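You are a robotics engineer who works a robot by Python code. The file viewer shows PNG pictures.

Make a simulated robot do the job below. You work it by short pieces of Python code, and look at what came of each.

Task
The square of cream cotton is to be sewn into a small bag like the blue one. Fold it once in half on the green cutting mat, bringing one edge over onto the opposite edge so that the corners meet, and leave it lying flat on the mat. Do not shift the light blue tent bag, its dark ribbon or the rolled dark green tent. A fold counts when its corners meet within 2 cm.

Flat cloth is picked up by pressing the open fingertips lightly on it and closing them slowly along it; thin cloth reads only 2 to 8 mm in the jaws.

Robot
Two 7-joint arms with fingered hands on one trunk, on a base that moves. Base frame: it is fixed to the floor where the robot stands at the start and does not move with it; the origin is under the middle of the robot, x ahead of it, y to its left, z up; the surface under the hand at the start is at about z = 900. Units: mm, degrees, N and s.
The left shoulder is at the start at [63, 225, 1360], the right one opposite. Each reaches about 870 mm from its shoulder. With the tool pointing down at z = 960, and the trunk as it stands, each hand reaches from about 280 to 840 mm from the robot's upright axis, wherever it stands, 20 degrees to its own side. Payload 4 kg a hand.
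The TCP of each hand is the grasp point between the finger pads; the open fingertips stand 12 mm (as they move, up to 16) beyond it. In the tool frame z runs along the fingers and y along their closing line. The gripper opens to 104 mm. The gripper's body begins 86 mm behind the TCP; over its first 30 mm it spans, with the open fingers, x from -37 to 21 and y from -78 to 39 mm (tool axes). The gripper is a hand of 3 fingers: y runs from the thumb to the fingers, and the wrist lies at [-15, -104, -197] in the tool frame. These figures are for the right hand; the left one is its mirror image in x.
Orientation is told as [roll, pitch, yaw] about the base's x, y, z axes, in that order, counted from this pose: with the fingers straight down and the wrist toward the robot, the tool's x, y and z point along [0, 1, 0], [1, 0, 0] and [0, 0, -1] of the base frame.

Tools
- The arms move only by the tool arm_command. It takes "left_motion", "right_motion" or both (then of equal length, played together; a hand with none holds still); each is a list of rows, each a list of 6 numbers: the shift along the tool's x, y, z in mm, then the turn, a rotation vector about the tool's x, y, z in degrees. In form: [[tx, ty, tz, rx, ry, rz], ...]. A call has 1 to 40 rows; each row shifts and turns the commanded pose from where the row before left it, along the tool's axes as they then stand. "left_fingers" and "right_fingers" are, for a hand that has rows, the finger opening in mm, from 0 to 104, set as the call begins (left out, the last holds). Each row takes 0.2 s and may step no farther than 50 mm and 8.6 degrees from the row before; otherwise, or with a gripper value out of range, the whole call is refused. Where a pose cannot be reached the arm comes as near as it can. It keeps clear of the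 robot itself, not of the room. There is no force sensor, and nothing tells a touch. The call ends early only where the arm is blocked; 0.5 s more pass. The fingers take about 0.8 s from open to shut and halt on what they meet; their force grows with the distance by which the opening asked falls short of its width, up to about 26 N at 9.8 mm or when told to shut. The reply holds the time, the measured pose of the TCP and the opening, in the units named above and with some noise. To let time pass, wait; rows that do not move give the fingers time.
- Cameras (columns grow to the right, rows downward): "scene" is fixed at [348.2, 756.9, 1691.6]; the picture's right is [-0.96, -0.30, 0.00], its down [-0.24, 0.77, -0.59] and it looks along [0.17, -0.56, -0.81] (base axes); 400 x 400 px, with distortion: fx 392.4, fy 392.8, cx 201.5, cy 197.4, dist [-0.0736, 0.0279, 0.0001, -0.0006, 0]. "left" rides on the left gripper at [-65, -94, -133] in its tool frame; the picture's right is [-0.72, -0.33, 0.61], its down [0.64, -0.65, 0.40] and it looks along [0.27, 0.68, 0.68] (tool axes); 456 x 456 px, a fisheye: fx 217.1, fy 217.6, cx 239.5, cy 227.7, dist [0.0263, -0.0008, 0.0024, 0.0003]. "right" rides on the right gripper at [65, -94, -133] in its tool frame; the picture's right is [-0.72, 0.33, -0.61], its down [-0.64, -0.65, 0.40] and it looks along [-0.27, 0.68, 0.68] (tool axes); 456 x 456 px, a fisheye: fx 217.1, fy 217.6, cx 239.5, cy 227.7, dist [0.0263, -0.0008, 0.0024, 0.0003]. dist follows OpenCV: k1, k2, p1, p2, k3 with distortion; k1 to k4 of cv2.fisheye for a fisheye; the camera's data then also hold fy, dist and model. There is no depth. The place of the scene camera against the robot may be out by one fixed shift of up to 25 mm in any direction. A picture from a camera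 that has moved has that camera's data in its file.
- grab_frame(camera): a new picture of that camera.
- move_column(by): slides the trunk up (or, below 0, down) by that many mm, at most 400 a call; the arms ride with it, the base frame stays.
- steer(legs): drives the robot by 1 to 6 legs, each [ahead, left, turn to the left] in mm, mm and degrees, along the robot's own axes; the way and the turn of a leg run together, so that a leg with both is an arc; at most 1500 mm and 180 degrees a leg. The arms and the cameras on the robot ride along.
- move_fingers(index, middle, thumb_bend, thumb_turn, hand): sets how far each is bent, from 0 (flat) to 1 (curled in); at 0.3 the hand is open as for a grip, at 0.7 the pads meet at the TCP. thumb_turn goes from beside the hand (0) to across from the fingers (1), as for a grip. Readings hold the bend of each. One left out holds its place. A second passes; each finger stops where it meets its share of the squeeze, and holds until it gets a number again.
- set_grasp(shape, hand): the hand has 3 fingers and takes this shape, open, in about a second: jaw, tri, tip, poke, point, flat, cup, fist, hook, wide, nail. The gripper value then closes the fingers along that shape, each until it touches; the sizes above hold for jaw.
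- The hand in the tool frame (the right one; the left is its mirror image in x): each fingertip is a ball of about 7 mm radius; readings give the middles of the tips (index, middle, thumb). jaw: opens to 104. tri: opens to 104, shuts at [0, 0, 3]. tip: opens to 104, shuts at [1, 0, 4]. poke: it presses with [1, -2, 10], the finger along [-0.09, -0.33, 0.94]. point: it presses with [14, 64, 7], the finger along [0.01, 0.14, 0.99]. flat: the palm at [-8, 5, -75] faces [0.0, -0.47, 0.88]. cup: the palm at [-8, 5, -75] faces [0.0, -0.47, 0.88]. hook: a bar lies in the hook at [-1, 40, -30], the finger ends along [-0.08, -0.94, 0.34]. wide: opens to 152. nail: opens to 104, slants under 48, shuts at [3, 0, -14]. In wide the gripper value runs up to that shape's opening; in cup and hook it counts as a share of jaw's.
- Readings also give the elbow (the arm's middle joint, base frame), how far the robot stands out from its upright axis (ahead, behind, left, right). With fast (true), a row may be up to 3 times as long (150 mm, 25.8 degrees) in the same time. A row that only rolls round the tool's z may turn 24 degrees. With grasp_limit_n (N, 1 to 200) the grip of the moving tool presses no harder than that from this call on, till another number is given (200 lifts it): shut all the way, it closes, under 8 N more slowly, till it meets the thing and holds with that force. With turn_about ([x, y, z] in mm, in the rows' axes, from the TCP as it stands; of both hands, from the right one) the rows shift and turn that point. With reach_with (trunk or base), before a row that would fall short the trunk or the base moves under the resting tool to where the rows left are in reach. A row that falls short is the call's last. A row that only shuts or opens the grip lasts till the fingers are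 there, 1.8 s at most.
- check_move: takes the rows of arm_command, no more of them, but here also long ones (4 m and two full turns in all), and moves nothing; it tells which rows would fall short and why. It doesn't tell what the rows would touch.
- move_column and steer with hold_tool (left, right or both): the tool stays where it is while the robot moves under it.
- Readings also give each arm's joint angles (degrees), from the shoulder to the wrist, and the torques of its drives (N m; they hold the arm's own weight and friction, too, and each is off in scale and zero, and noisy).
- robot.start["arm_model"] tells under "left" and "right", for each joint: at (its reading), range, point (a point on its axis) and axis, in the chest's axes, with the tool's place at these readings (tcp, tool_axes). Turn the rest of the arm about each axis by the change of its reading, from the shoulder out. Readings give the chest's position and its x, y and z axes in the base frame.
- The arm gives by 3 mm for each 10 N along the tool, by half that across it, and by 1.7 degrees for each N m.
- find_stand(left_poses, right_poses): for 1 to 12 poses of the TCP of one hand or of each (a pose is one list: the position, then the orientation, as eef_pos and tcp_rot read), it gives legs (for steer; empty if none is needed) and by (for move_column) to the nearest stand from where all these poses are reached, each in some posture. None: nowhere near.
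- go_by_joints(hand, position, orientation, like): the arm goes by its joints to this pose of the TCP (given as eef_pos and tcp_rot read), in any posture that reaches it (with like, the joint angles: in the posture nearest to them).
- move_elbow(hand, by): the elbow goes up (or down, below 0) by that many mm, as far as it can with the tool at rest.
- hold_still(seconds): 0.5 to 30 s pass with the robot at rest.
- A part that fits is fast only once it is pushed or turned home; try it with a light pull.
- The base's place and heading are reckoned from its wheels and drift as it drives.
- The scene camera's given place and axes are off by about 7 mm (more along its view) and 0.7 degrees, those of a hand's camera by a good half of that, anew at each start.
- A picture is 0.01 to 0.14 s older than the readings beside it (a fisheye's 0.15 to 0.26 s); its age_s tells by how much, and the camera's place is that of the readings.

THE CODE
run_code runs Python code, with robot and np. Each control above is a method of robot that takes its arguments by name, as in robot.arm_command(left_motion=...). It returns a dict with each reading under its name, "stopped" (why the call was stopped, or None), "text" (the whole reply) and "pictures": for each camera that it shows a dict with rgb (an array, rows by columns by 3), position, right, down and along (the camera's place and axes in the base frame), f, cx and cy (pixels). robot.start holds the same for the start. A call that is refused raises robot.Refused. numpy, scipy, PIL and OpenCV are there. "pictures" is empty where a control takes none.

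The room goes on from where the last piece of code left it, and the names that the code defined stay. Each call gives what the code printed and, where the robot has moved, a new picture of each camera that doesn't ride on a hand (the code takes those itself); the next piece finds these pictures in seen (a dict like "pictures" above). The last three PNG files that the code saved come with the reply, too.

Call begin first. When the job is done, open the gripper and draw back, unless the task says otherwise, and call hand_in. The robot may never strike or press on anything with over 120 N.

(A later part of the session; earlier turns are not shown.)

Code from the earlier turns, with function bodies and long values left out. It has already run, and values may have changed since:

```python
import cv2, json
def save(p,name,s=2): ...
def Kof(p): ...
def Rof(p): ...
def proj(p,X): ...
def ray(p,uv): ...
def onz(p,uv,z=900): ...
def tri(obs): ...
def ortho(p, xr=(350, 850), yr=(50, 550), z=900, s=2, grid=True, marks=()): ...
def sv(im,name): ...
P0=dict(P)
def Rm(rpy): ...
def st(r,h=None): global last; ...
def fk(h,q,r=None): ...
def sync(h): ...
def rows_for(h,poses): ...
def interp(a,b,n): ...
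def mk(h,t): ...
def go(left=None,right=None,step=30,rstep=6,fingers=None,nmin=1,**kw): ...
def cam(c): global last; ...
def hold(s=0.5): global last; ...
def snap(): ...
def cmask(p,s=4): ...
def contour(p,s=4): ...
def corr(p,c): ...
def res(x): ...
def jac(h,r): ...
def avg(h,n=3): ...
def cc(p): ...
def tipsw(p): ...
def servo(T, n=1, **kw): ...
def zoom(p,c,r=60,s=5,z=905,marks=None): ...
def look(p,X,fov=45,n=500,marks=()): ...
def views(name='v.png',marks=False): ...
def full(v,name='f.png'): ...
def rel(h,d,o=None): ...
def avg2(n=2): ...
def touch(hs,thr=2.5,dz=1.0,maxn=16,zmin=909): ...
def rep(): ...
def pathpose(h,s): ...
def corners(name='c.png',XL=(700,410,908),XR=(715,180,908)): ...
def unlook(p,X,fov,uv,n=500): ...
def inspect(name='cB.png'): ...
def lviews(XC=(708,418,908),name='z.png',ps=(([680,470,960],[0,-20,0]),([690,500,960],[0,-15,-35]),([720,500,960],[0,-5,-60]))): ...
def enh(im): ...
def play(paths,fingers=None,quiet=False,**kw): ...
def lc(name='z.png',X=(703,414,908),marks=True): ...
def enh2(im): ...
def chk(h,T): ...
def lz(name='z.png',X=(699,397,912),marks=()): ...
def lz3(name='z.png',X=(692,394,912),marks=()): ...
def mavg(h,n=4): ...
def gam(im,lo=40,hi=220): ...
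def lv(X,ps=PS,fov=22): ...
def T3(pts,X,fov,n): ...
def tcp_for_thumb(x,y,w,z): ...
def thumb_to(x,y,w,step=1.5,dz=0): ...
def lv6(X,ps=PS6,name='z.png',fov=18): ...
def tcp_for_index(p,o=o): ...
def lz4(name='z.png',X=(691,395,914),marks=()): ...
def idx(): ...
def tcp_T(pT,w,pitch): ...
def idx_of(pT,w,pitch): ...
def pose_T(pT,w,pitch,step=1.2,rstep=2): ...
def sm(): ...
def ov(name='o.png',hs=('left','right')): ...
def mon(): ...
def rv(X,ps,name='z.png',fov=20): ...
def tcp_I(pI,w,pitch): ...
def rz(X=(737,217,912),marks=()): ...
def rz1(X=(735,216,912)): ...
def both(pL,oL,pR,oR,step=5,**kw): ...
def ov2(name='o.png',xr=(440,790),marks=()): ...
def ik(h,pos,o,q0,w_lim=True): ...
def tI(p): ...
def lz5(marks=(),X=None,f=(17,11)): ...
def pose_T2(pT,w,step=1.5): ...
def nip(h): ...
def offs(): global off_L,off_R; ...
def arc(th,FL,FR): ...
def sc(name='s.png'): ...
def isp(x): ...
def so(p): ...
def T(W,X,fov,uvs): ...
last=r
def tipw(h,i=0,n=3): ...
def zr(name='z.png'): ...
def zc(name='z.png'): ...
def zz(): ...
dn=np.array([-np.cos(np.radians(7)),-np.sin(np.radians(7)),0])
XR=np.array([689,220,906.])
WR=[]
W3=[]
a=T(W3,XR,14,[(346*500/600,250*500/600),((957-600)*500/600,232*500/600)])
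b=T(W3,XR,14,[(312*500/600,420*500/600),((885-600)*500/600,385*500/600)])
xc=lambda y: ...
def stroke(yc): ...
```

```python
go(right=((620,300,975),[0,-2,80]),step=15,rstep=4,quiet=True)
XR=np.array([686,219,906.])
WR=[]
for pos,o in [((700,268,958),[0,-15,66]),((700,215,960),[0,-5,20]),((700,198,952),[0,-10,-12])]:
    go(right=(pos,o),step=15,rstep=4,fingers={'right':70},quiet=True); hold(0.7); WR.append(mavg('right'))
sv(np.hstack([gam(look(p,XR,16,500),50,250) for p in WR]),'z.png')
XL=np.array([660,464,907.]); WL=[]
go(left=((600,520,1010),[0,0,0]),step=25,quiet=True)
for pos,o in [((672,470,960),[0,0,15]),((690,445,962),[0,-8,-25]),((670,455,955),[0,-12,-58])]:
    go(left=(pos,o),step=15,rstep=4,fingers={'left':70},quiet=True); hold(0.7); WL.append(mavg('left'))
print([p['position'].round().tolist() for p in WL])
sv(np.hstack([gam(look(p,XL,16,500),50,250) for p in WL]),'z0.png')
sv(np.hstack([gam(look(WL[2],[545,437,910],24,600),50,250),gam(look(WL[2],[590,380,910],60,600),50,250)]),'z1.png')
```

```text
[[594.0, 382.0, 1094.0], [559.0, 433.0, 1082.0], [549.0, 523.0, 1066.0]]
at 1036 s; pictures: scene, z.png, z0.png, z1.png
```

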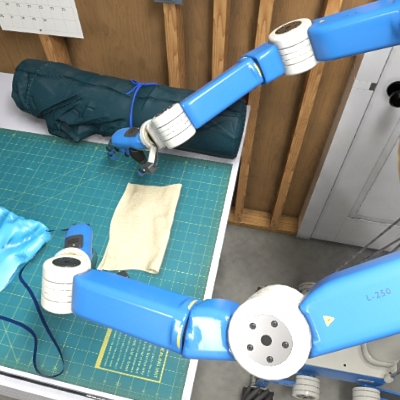

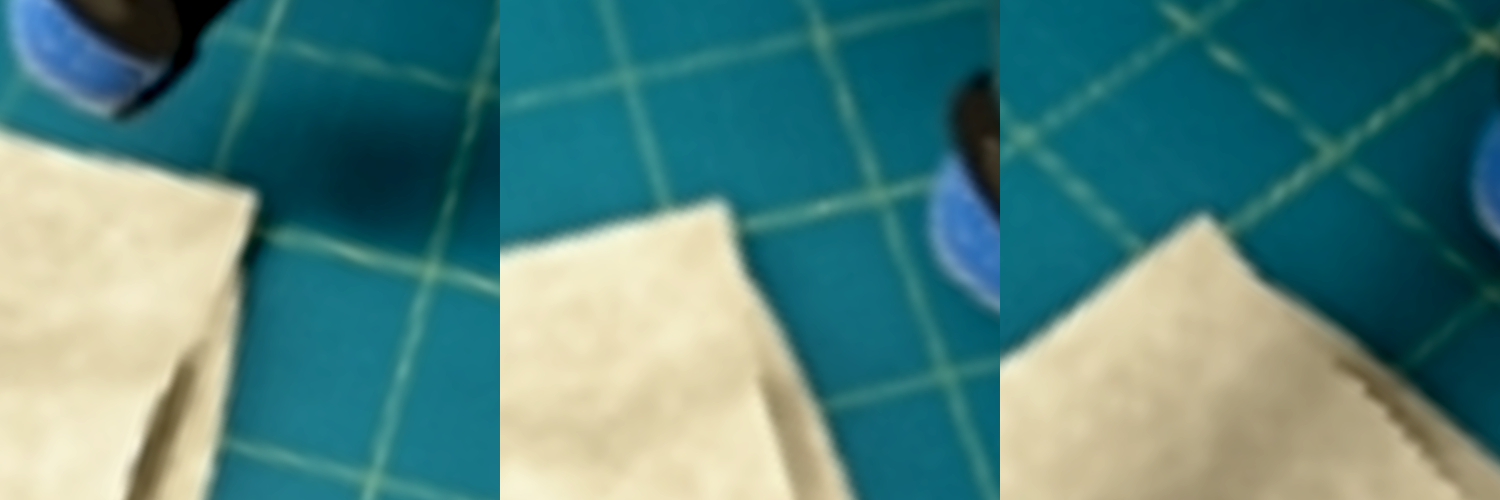

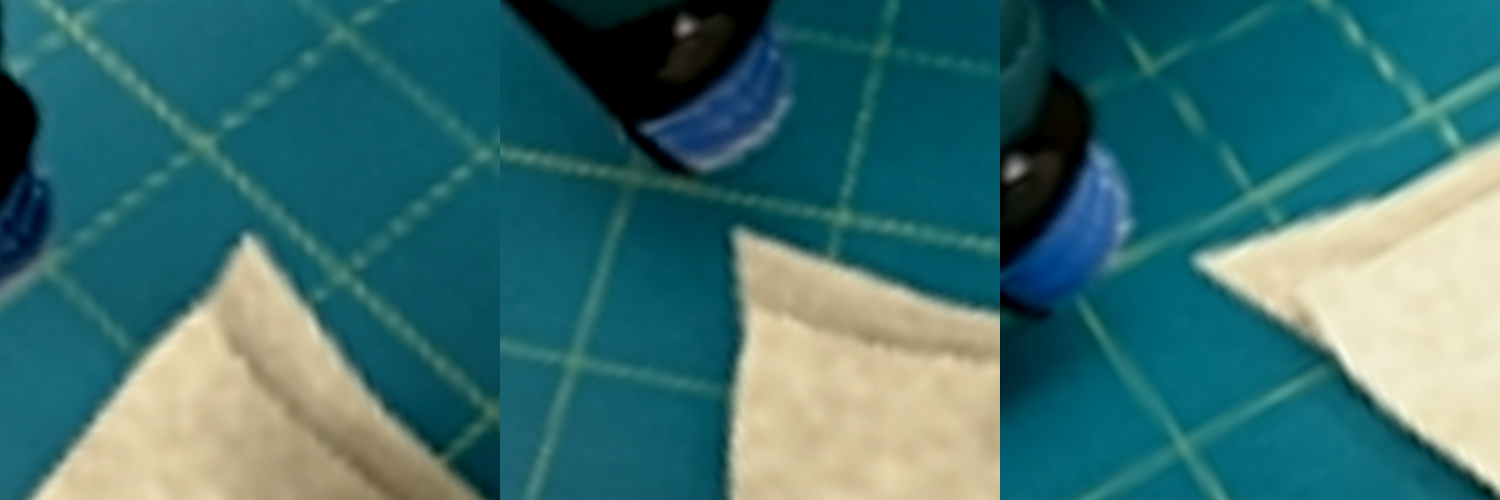

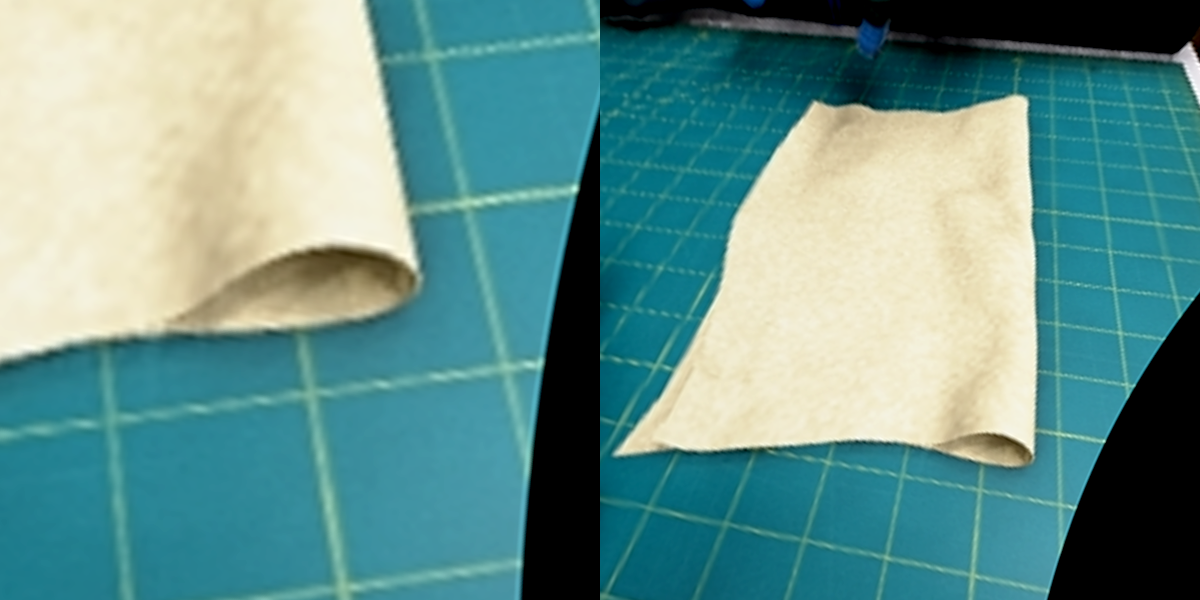

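```python
a=T(WR,XR,16,[(262,191),(724,197),(1209,210)])
b=T(WR,XR,16,[(243,262),(748,268),(1260,282)])
print('right',a-b,np.linalg.norm(a-b))
a=T(WL,XL,16,[(207,305),(748,308),(1298,288)])
b=T(WL,XL,16,[(247,229),(734,224),(1192,260)])
print('left',a-b,np.linalg.norm(a-b))
# loop height: top of the opening, taking the side edge at y=437
q,px=unlook(WL[2],[545,437,910],24,(340*500/600,243*500/600)); d=ray(q,px)[0]
for y in (435,437,439): print(y,(q['position']+d*(y-q['position'][1])/d[1]).round(1))
q,px=unlook(WL[2],[545,437,910],24,(320*500/600,326*500/600)); d=ray(q,px)[0]; print((q['position']+d*(904.5-q['position'][2])/d[2]).round(1))
```

```text
[692.4 220.4 907.8] [0.3 0.6 0.4]
[684.2 219.6 904.3] [0.9 0.3 1.3]
right [8.17647181 0.84661142 3.44065897] 8.911205102660839
[652.1 461.6 907.3] [0.8 0.4 0.4]
[664.3 468.5 902.7] [1.2 1.2 0.8]
left [-12.15562606  -6.82427284   4.56047354] 14.66723776405306
435 [540.1 435.  920.2]
437 [540.3 437.  923.6]
439 [540.5 439.  927. ]
[542.5 438.  904.5]
at 1036 s; pictures: none, as the robot has not moved
```

```python
go(right=((600,200,1060),[0,0,10]),step=20,quiet=True)
go(left=((600,430,965),[0,-5,-70]),step=15,rstep=4,quiet=True,fingers={'left':22})
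go(left=((534,407,945),[0,0,-86]),step=12,rstep=4); hold(0.6)
t=tipw('left'); print(t.round(1))
go(left=rel('left',np.array([534,407,931])-(t[0]+t[2])/2),step=4,quiet=True); t=tipw('left'); print(t.round(1))
ims=[]
def zl():
    p=mavg('left'); ims.append(np.vstack([gam(look(p,[550,425,908],30,480),50,250),ortho(cc(p),(620,680),(400,480),904.5,6)])); return p
p=zl()
for tgt in [(536,407,922),(539,407,916.5),(540,407,914)]:
    go(left=rel('left',np.array(tgt)-(t[0]+t[2])/2),step=1.2,quiet=True); t=tipw('left',n=2); print(t[[0,2]].round(1)); p=zl()
sv(np.hstack(ims),'z.png')
```

```text
left t 1041.2 [532.6, 404.2, 947.8] [-0.2, 0.0, -85.8] err [-1.4 -2.8  2.8] w 24.3
[[533.8 386.2 943.7]
 [542.3 408.4 995. ]
 [531.4 423.6 944.8]]
[[534.8 389.9 930.1]
 [543.4 412.  981.5]
 [532.5 427.3 931.3]]
[[537.7 389.2 921.9]
 [535.1 424.7 922.7]]
[[540.  388.5 915.8]
 [537.6 425.2 916.5]]
[[540.8 387.5 912.7]
 [538.4 424.2 913.3]]
at 1054 s; pictures: scene, z.png
```

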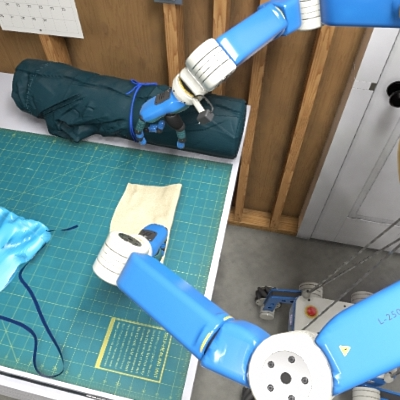

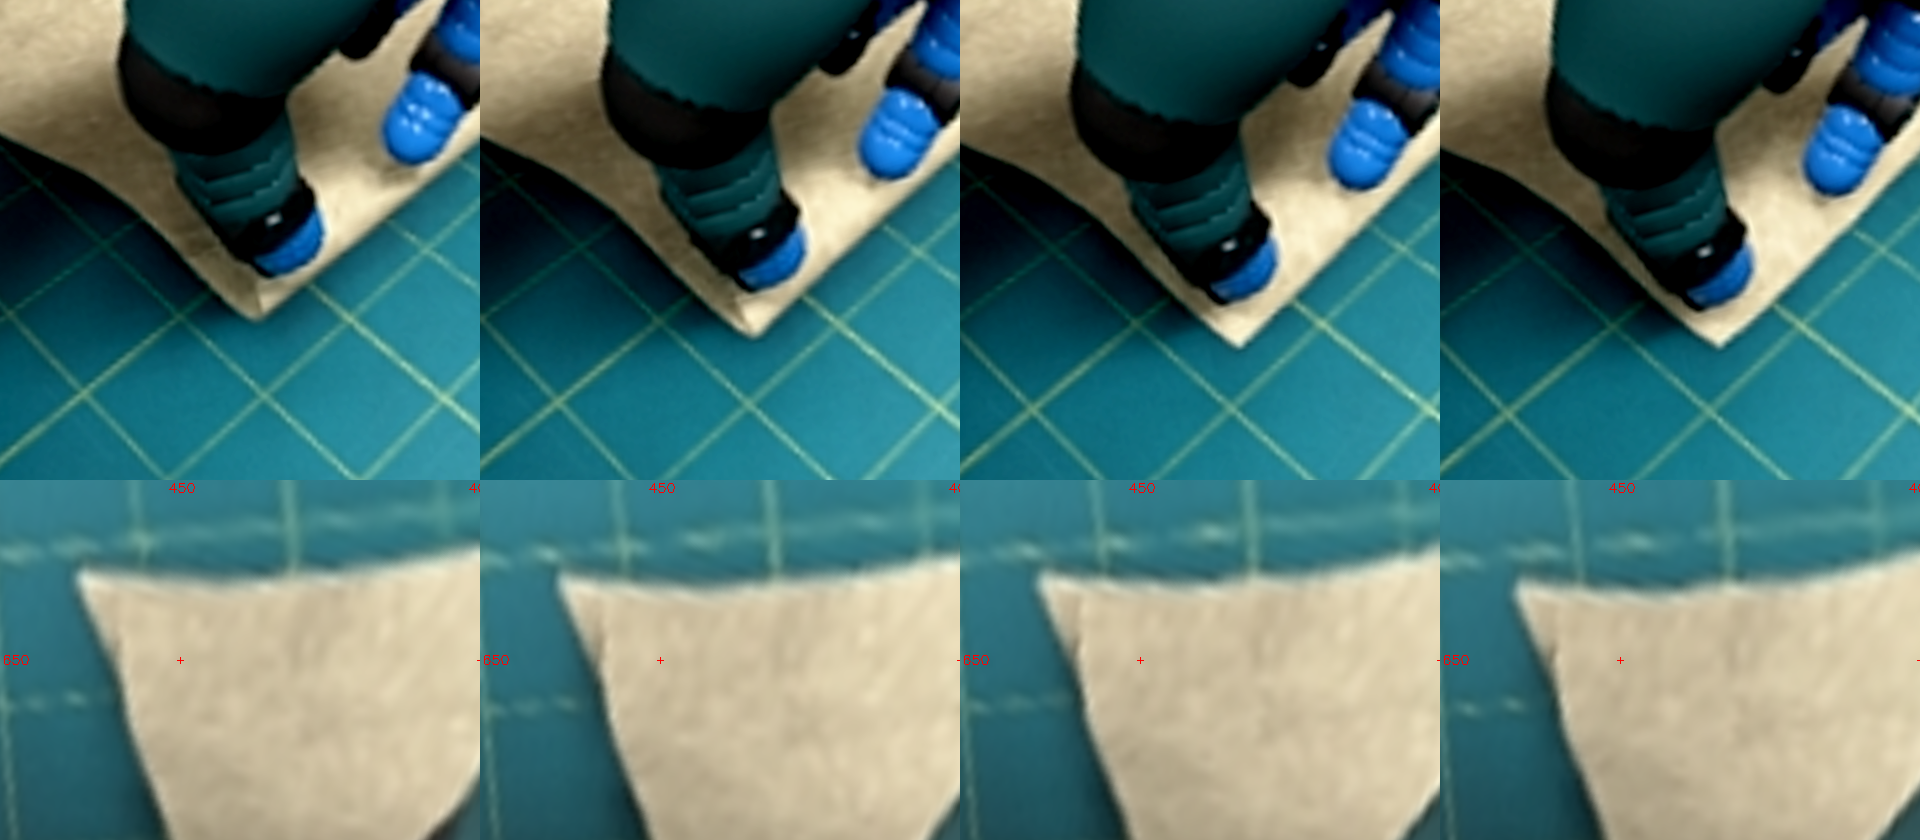

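```python
hold(1.0)
go(left=rel('left',[0,0,14]),step=2,quiet=True); go(left=rel('left',[0,0,30]),step=8,quiet=True)
go(left=((600,440,970),[0,-5,-70]),step=15,rstep=4,quiet=True,fingers={'left':70})
WL=[]
for pos,o in [((665,440,955),[0,-12,-58]),((700,440,962),[0,-8,-25]),((676,474,960),[0,0,15])]:
    go(left=(pos,o),step=15,rstep=4,quiet=True); hold(0.7); WL.append(mavg('left'))
print([p['position'].round().tolist() for p in WL])
sv(np.hstack([gam(look(p,XL,16,500),50,250) for p in WL]),'z0.png')
sv(np.hstack([gam(look(WL[0],[545,437,910],24,500),50,250),gam(look(WL[0],[590,360,910],60,500),50,250),gam(look(WL[2],[545,437,910],24,500),50,250)]),'z1.png')
```

```text
[[542.0, 506.0, 1068.0], [569.0, 428.0, 1083.0], [600.0, 388.0, 1095.0]]
at 1068 s; pictures: scene, z0.png, z1.png
```

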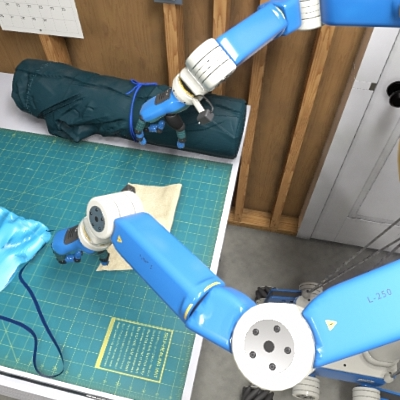

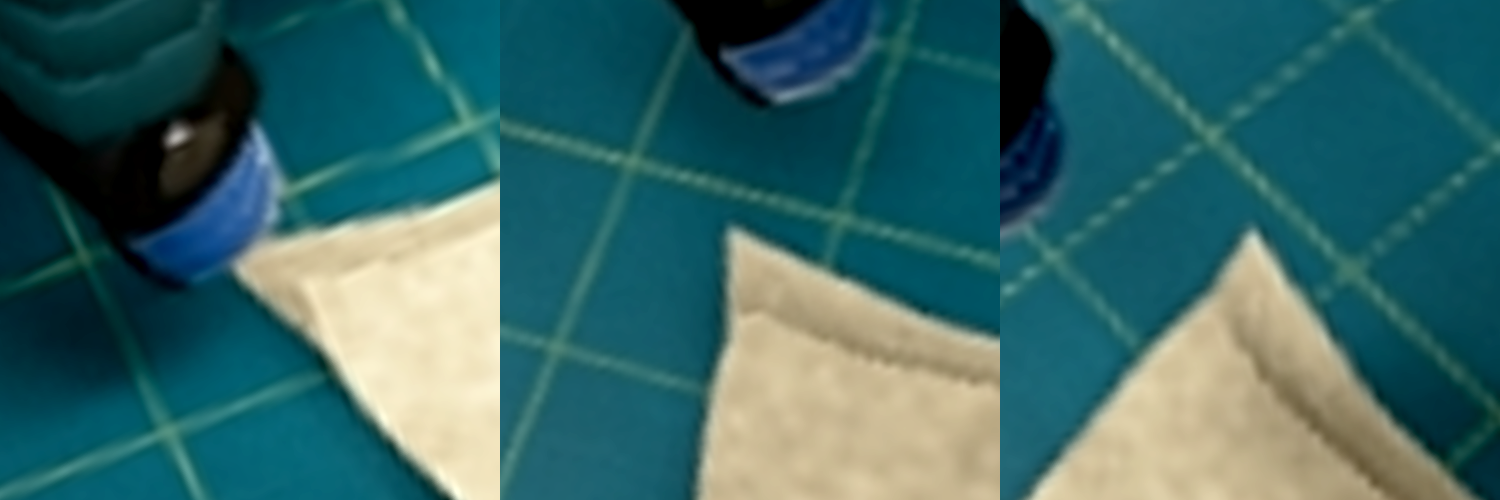

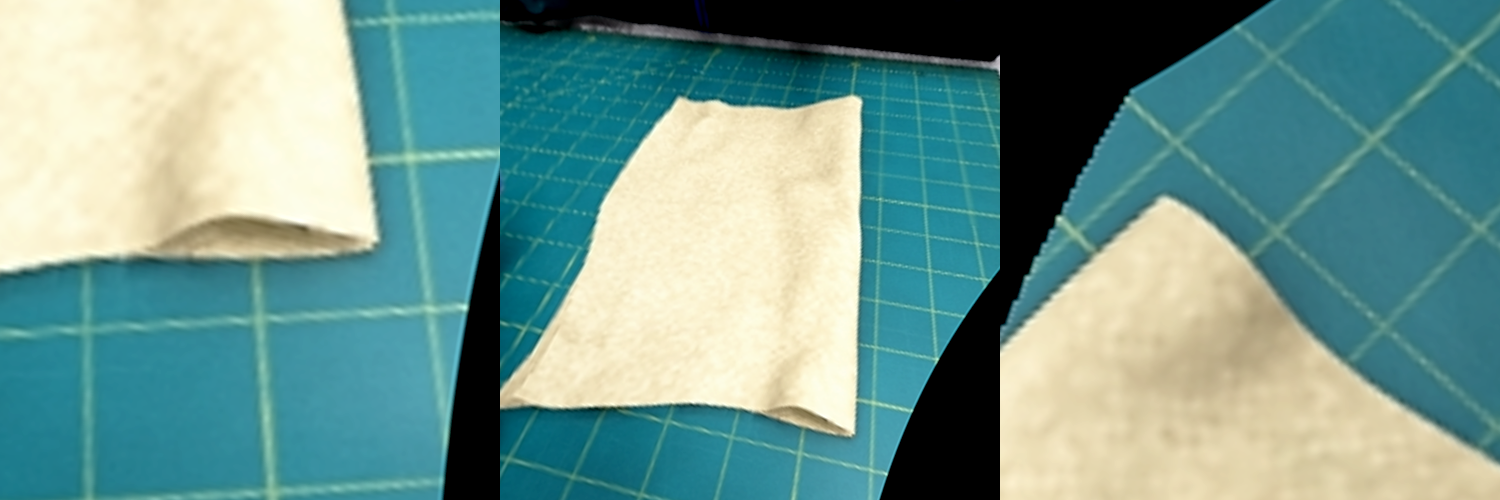

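```python
a=T(WL,XL,16,[(299,277),(738,316),(1215,312)])
b=T(WL,XL,16,[(218,254),(731,222),(1254,226)])
print('left',a-b,np.linalg.norm(a-b))
go(left=((620,500,1020),[0,0,10]),step=15,quiet=True)
go(left=((400,560,1120),[0,0,0]),step=25,quiet=True)
WR=[]
for pos,o in [((700,198,955),[0,-10,-12]),((700,215,960),[0,-5,20]),((700,268,958),[0,-15,66])]:
    go(right=(pos,o),step=15,rstep=4,fingers={'right':70},quiet=True); hold(0.7); WR.append(mavg('right'))
sv(np.hstack([gam(look(p,XR,16,500),50,250) for p in WR]),'z.png')
sv(gam(look(WR[2],[620,300,906],75,800),50,250),'z1.png')
```

```text
[651.8 460.6 909. ] [1.2 1.3 1.3]
[663.  467.4 904.8] [0.7 0.8 0.1]
left [-11.24702735  -6.7572824    4.22792672] 13.785204171150344
at 1082 s; pictures: scene, z.png, z1.png
```

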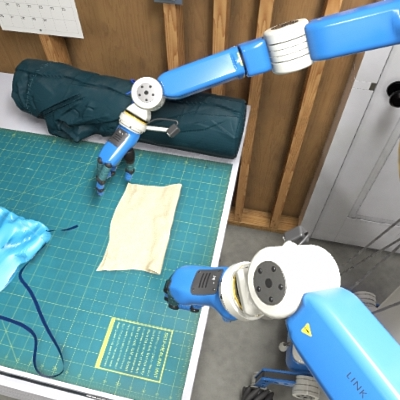

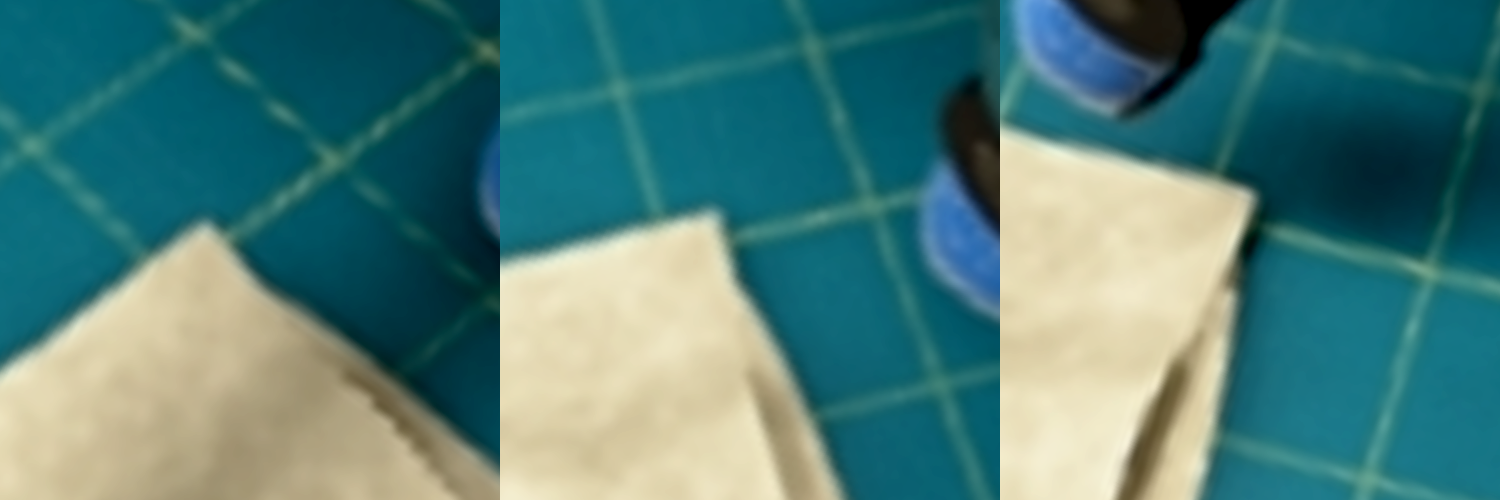

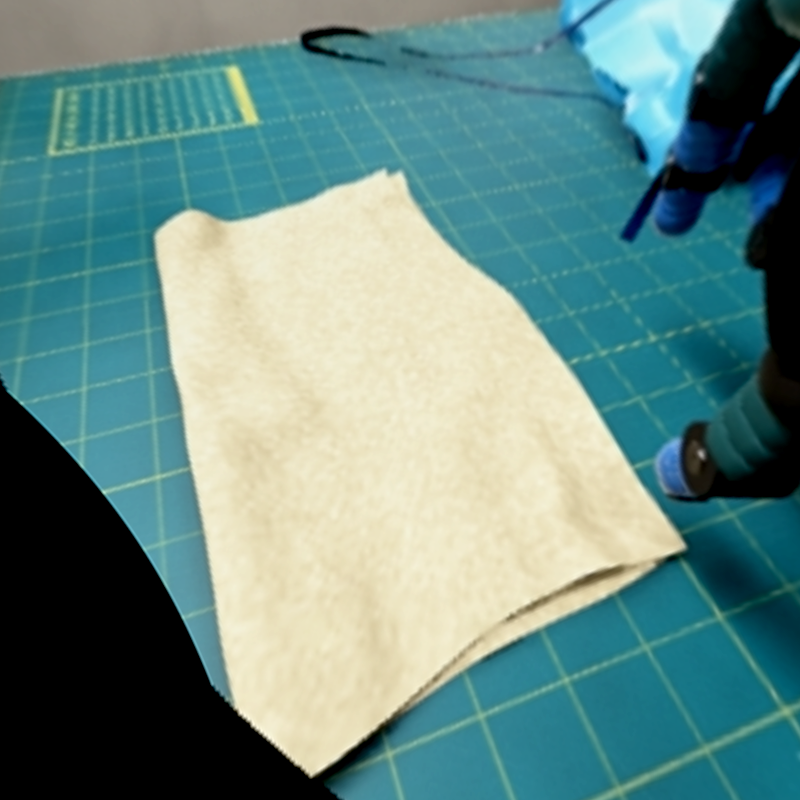

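```python
a=T(WR,XR,16,[(210,218),(719,208),(1260,190)])
b=T(WR,XR,16,[(265,288),(742,285),(1241,262)])
print('right',a-b,np.linalg.norm(a-b))
go(right=((660,230,1040),[0,-5,30]),step=15,quiet=True)
go(right=((420,130,1180),[0,0,10]),left=((340,560,1160),[0,0,0]),step=25,fingers={'left':100,'right':100})
s_a=cam('scene'); hold(10); s_b=cam('scene')
A=P0['scene']['rgb']; B=s_b['rgb']
up=lambda im: cv2.resize(im,(800,800),interpolation=cv2.INTER_CUBIC)
sv(np.hstack([up(A),up(B)]),'a.png')
d=np.abs(cv2.GaussianBlur(A,(3,3),0).astype(int)-cv2.GaussianBlur(B,(3,3),0).astype(int)).max(2)
sv(np.hstack([np.dstack([up(np.clip(d*3,0,255).astype(np.uint8))]*3),so(s_b)]),'b.png')
v=snap(); sv(np.hstack([ortho(cc(v[h]),(440,790),(130,480),904,2) for h in v]),'o.png')
```

```text
[692.  220.9 907.2] [0.6 0.8 0.8]
[683.1 220.  904.3] [1.2 0.9 1.9]
right [8.87932028 0.93189747 2.91172707] 9.390895385526528
  left t 1087.8 [337.6, 558.0, 1162.5] [0.0, 0.0, 0.2] err [-2.4 -2.   2.5] w 94.9
  right t 1087.8 [423.0, 131.8, 1179.0] [0.2, -0.4, 10.6] err [ 3.   1.8 -1. ] w 92.6
at 1100 s; pictures: scene, a.png, b.png, o.png
```

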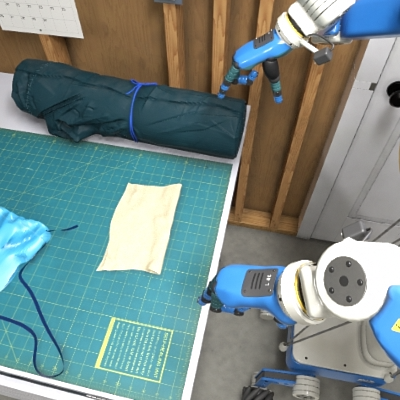

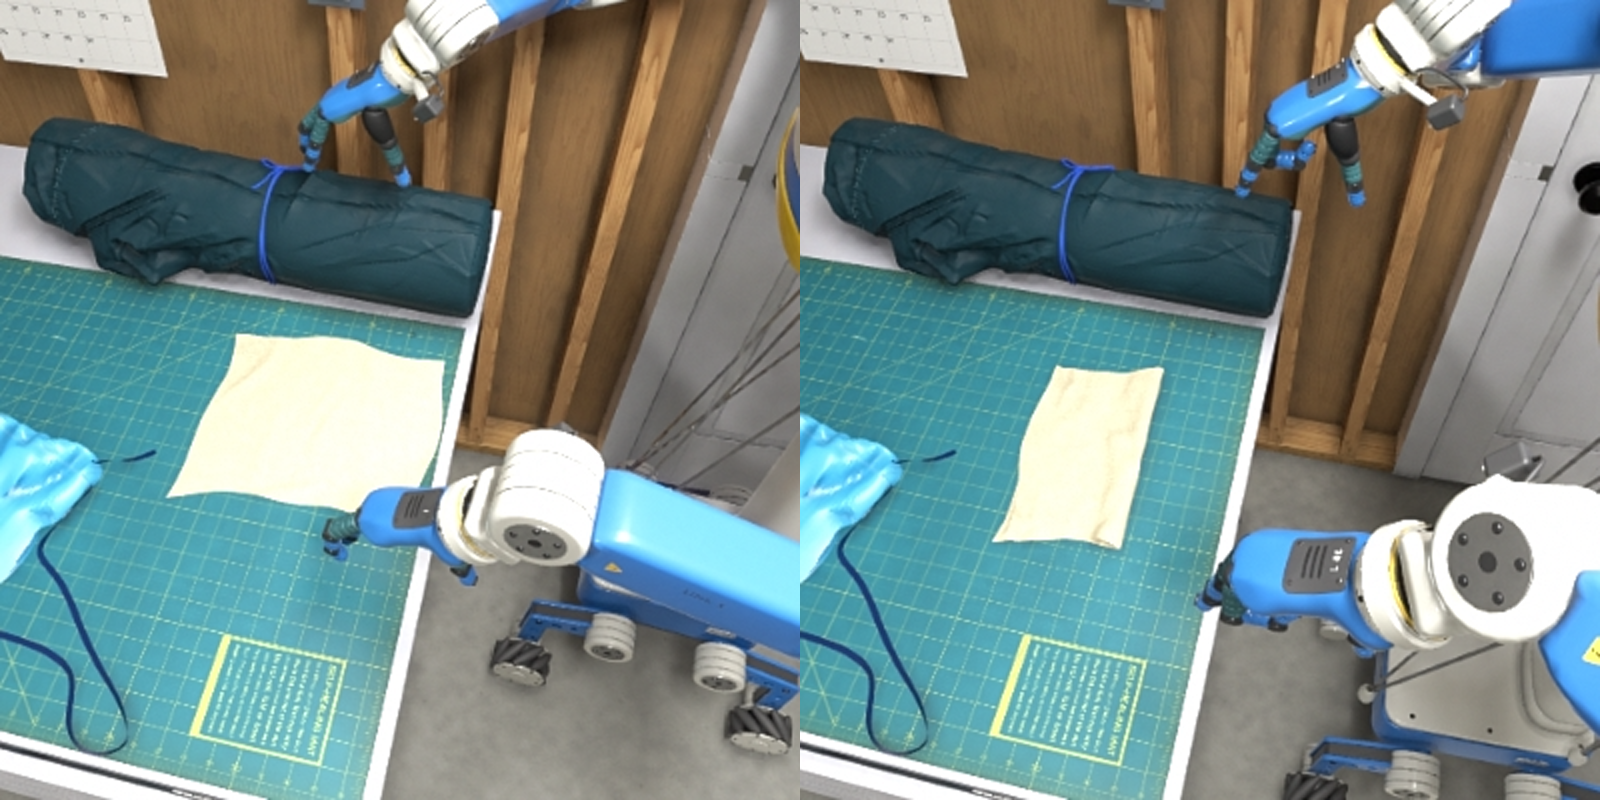

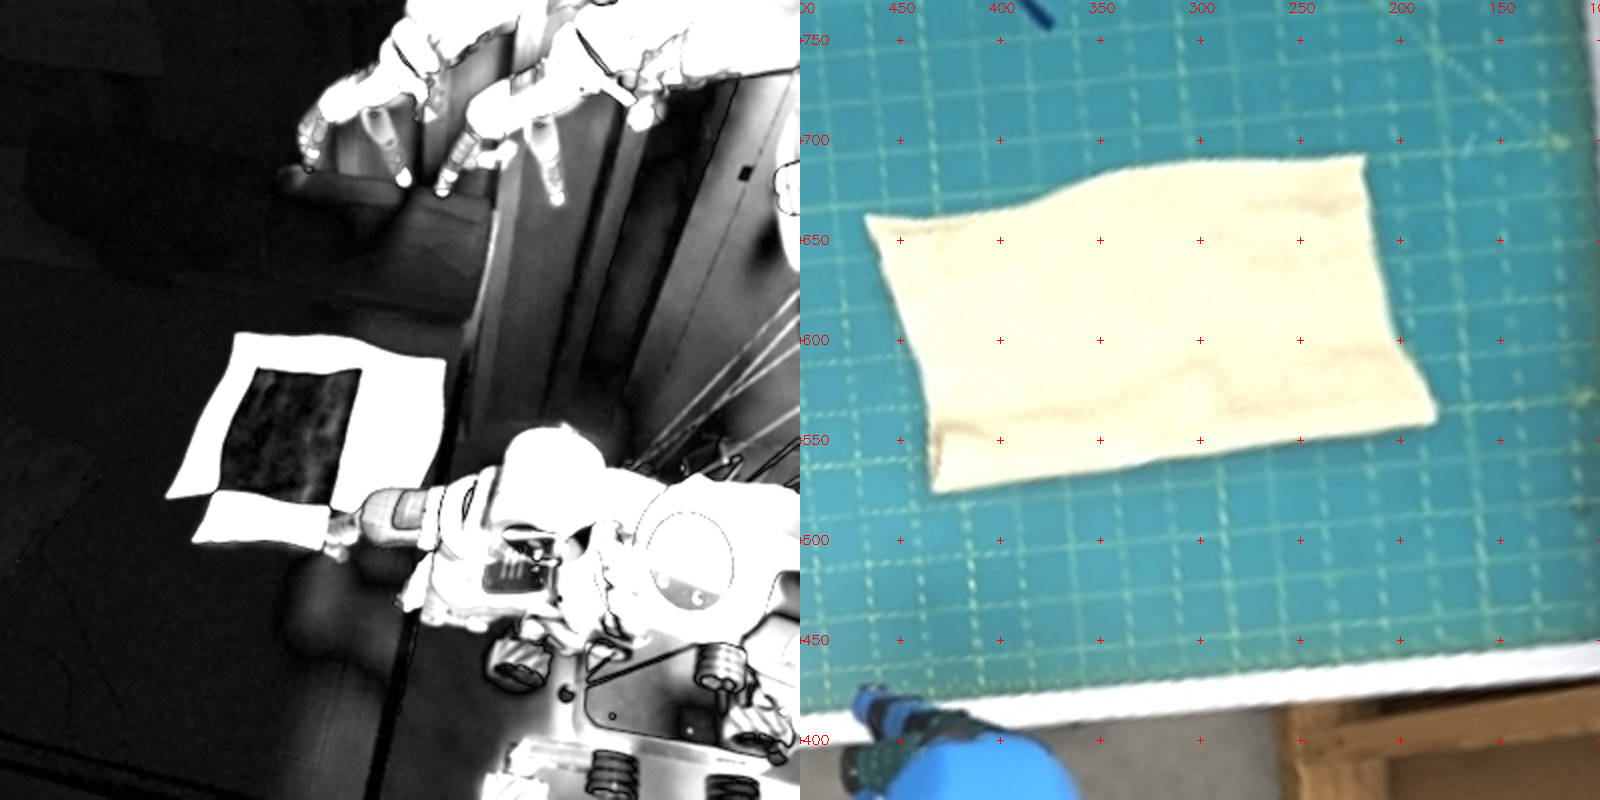

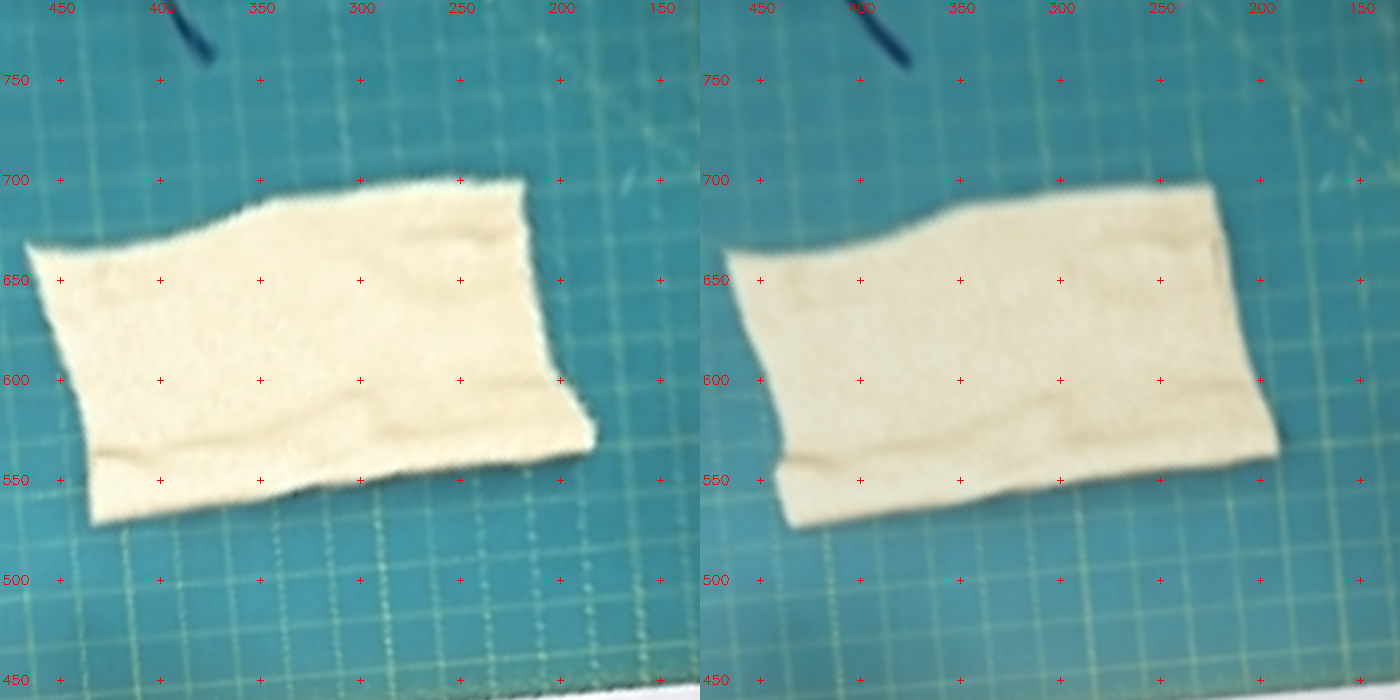

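Request:
hand_in()

```text
Handed in.
```

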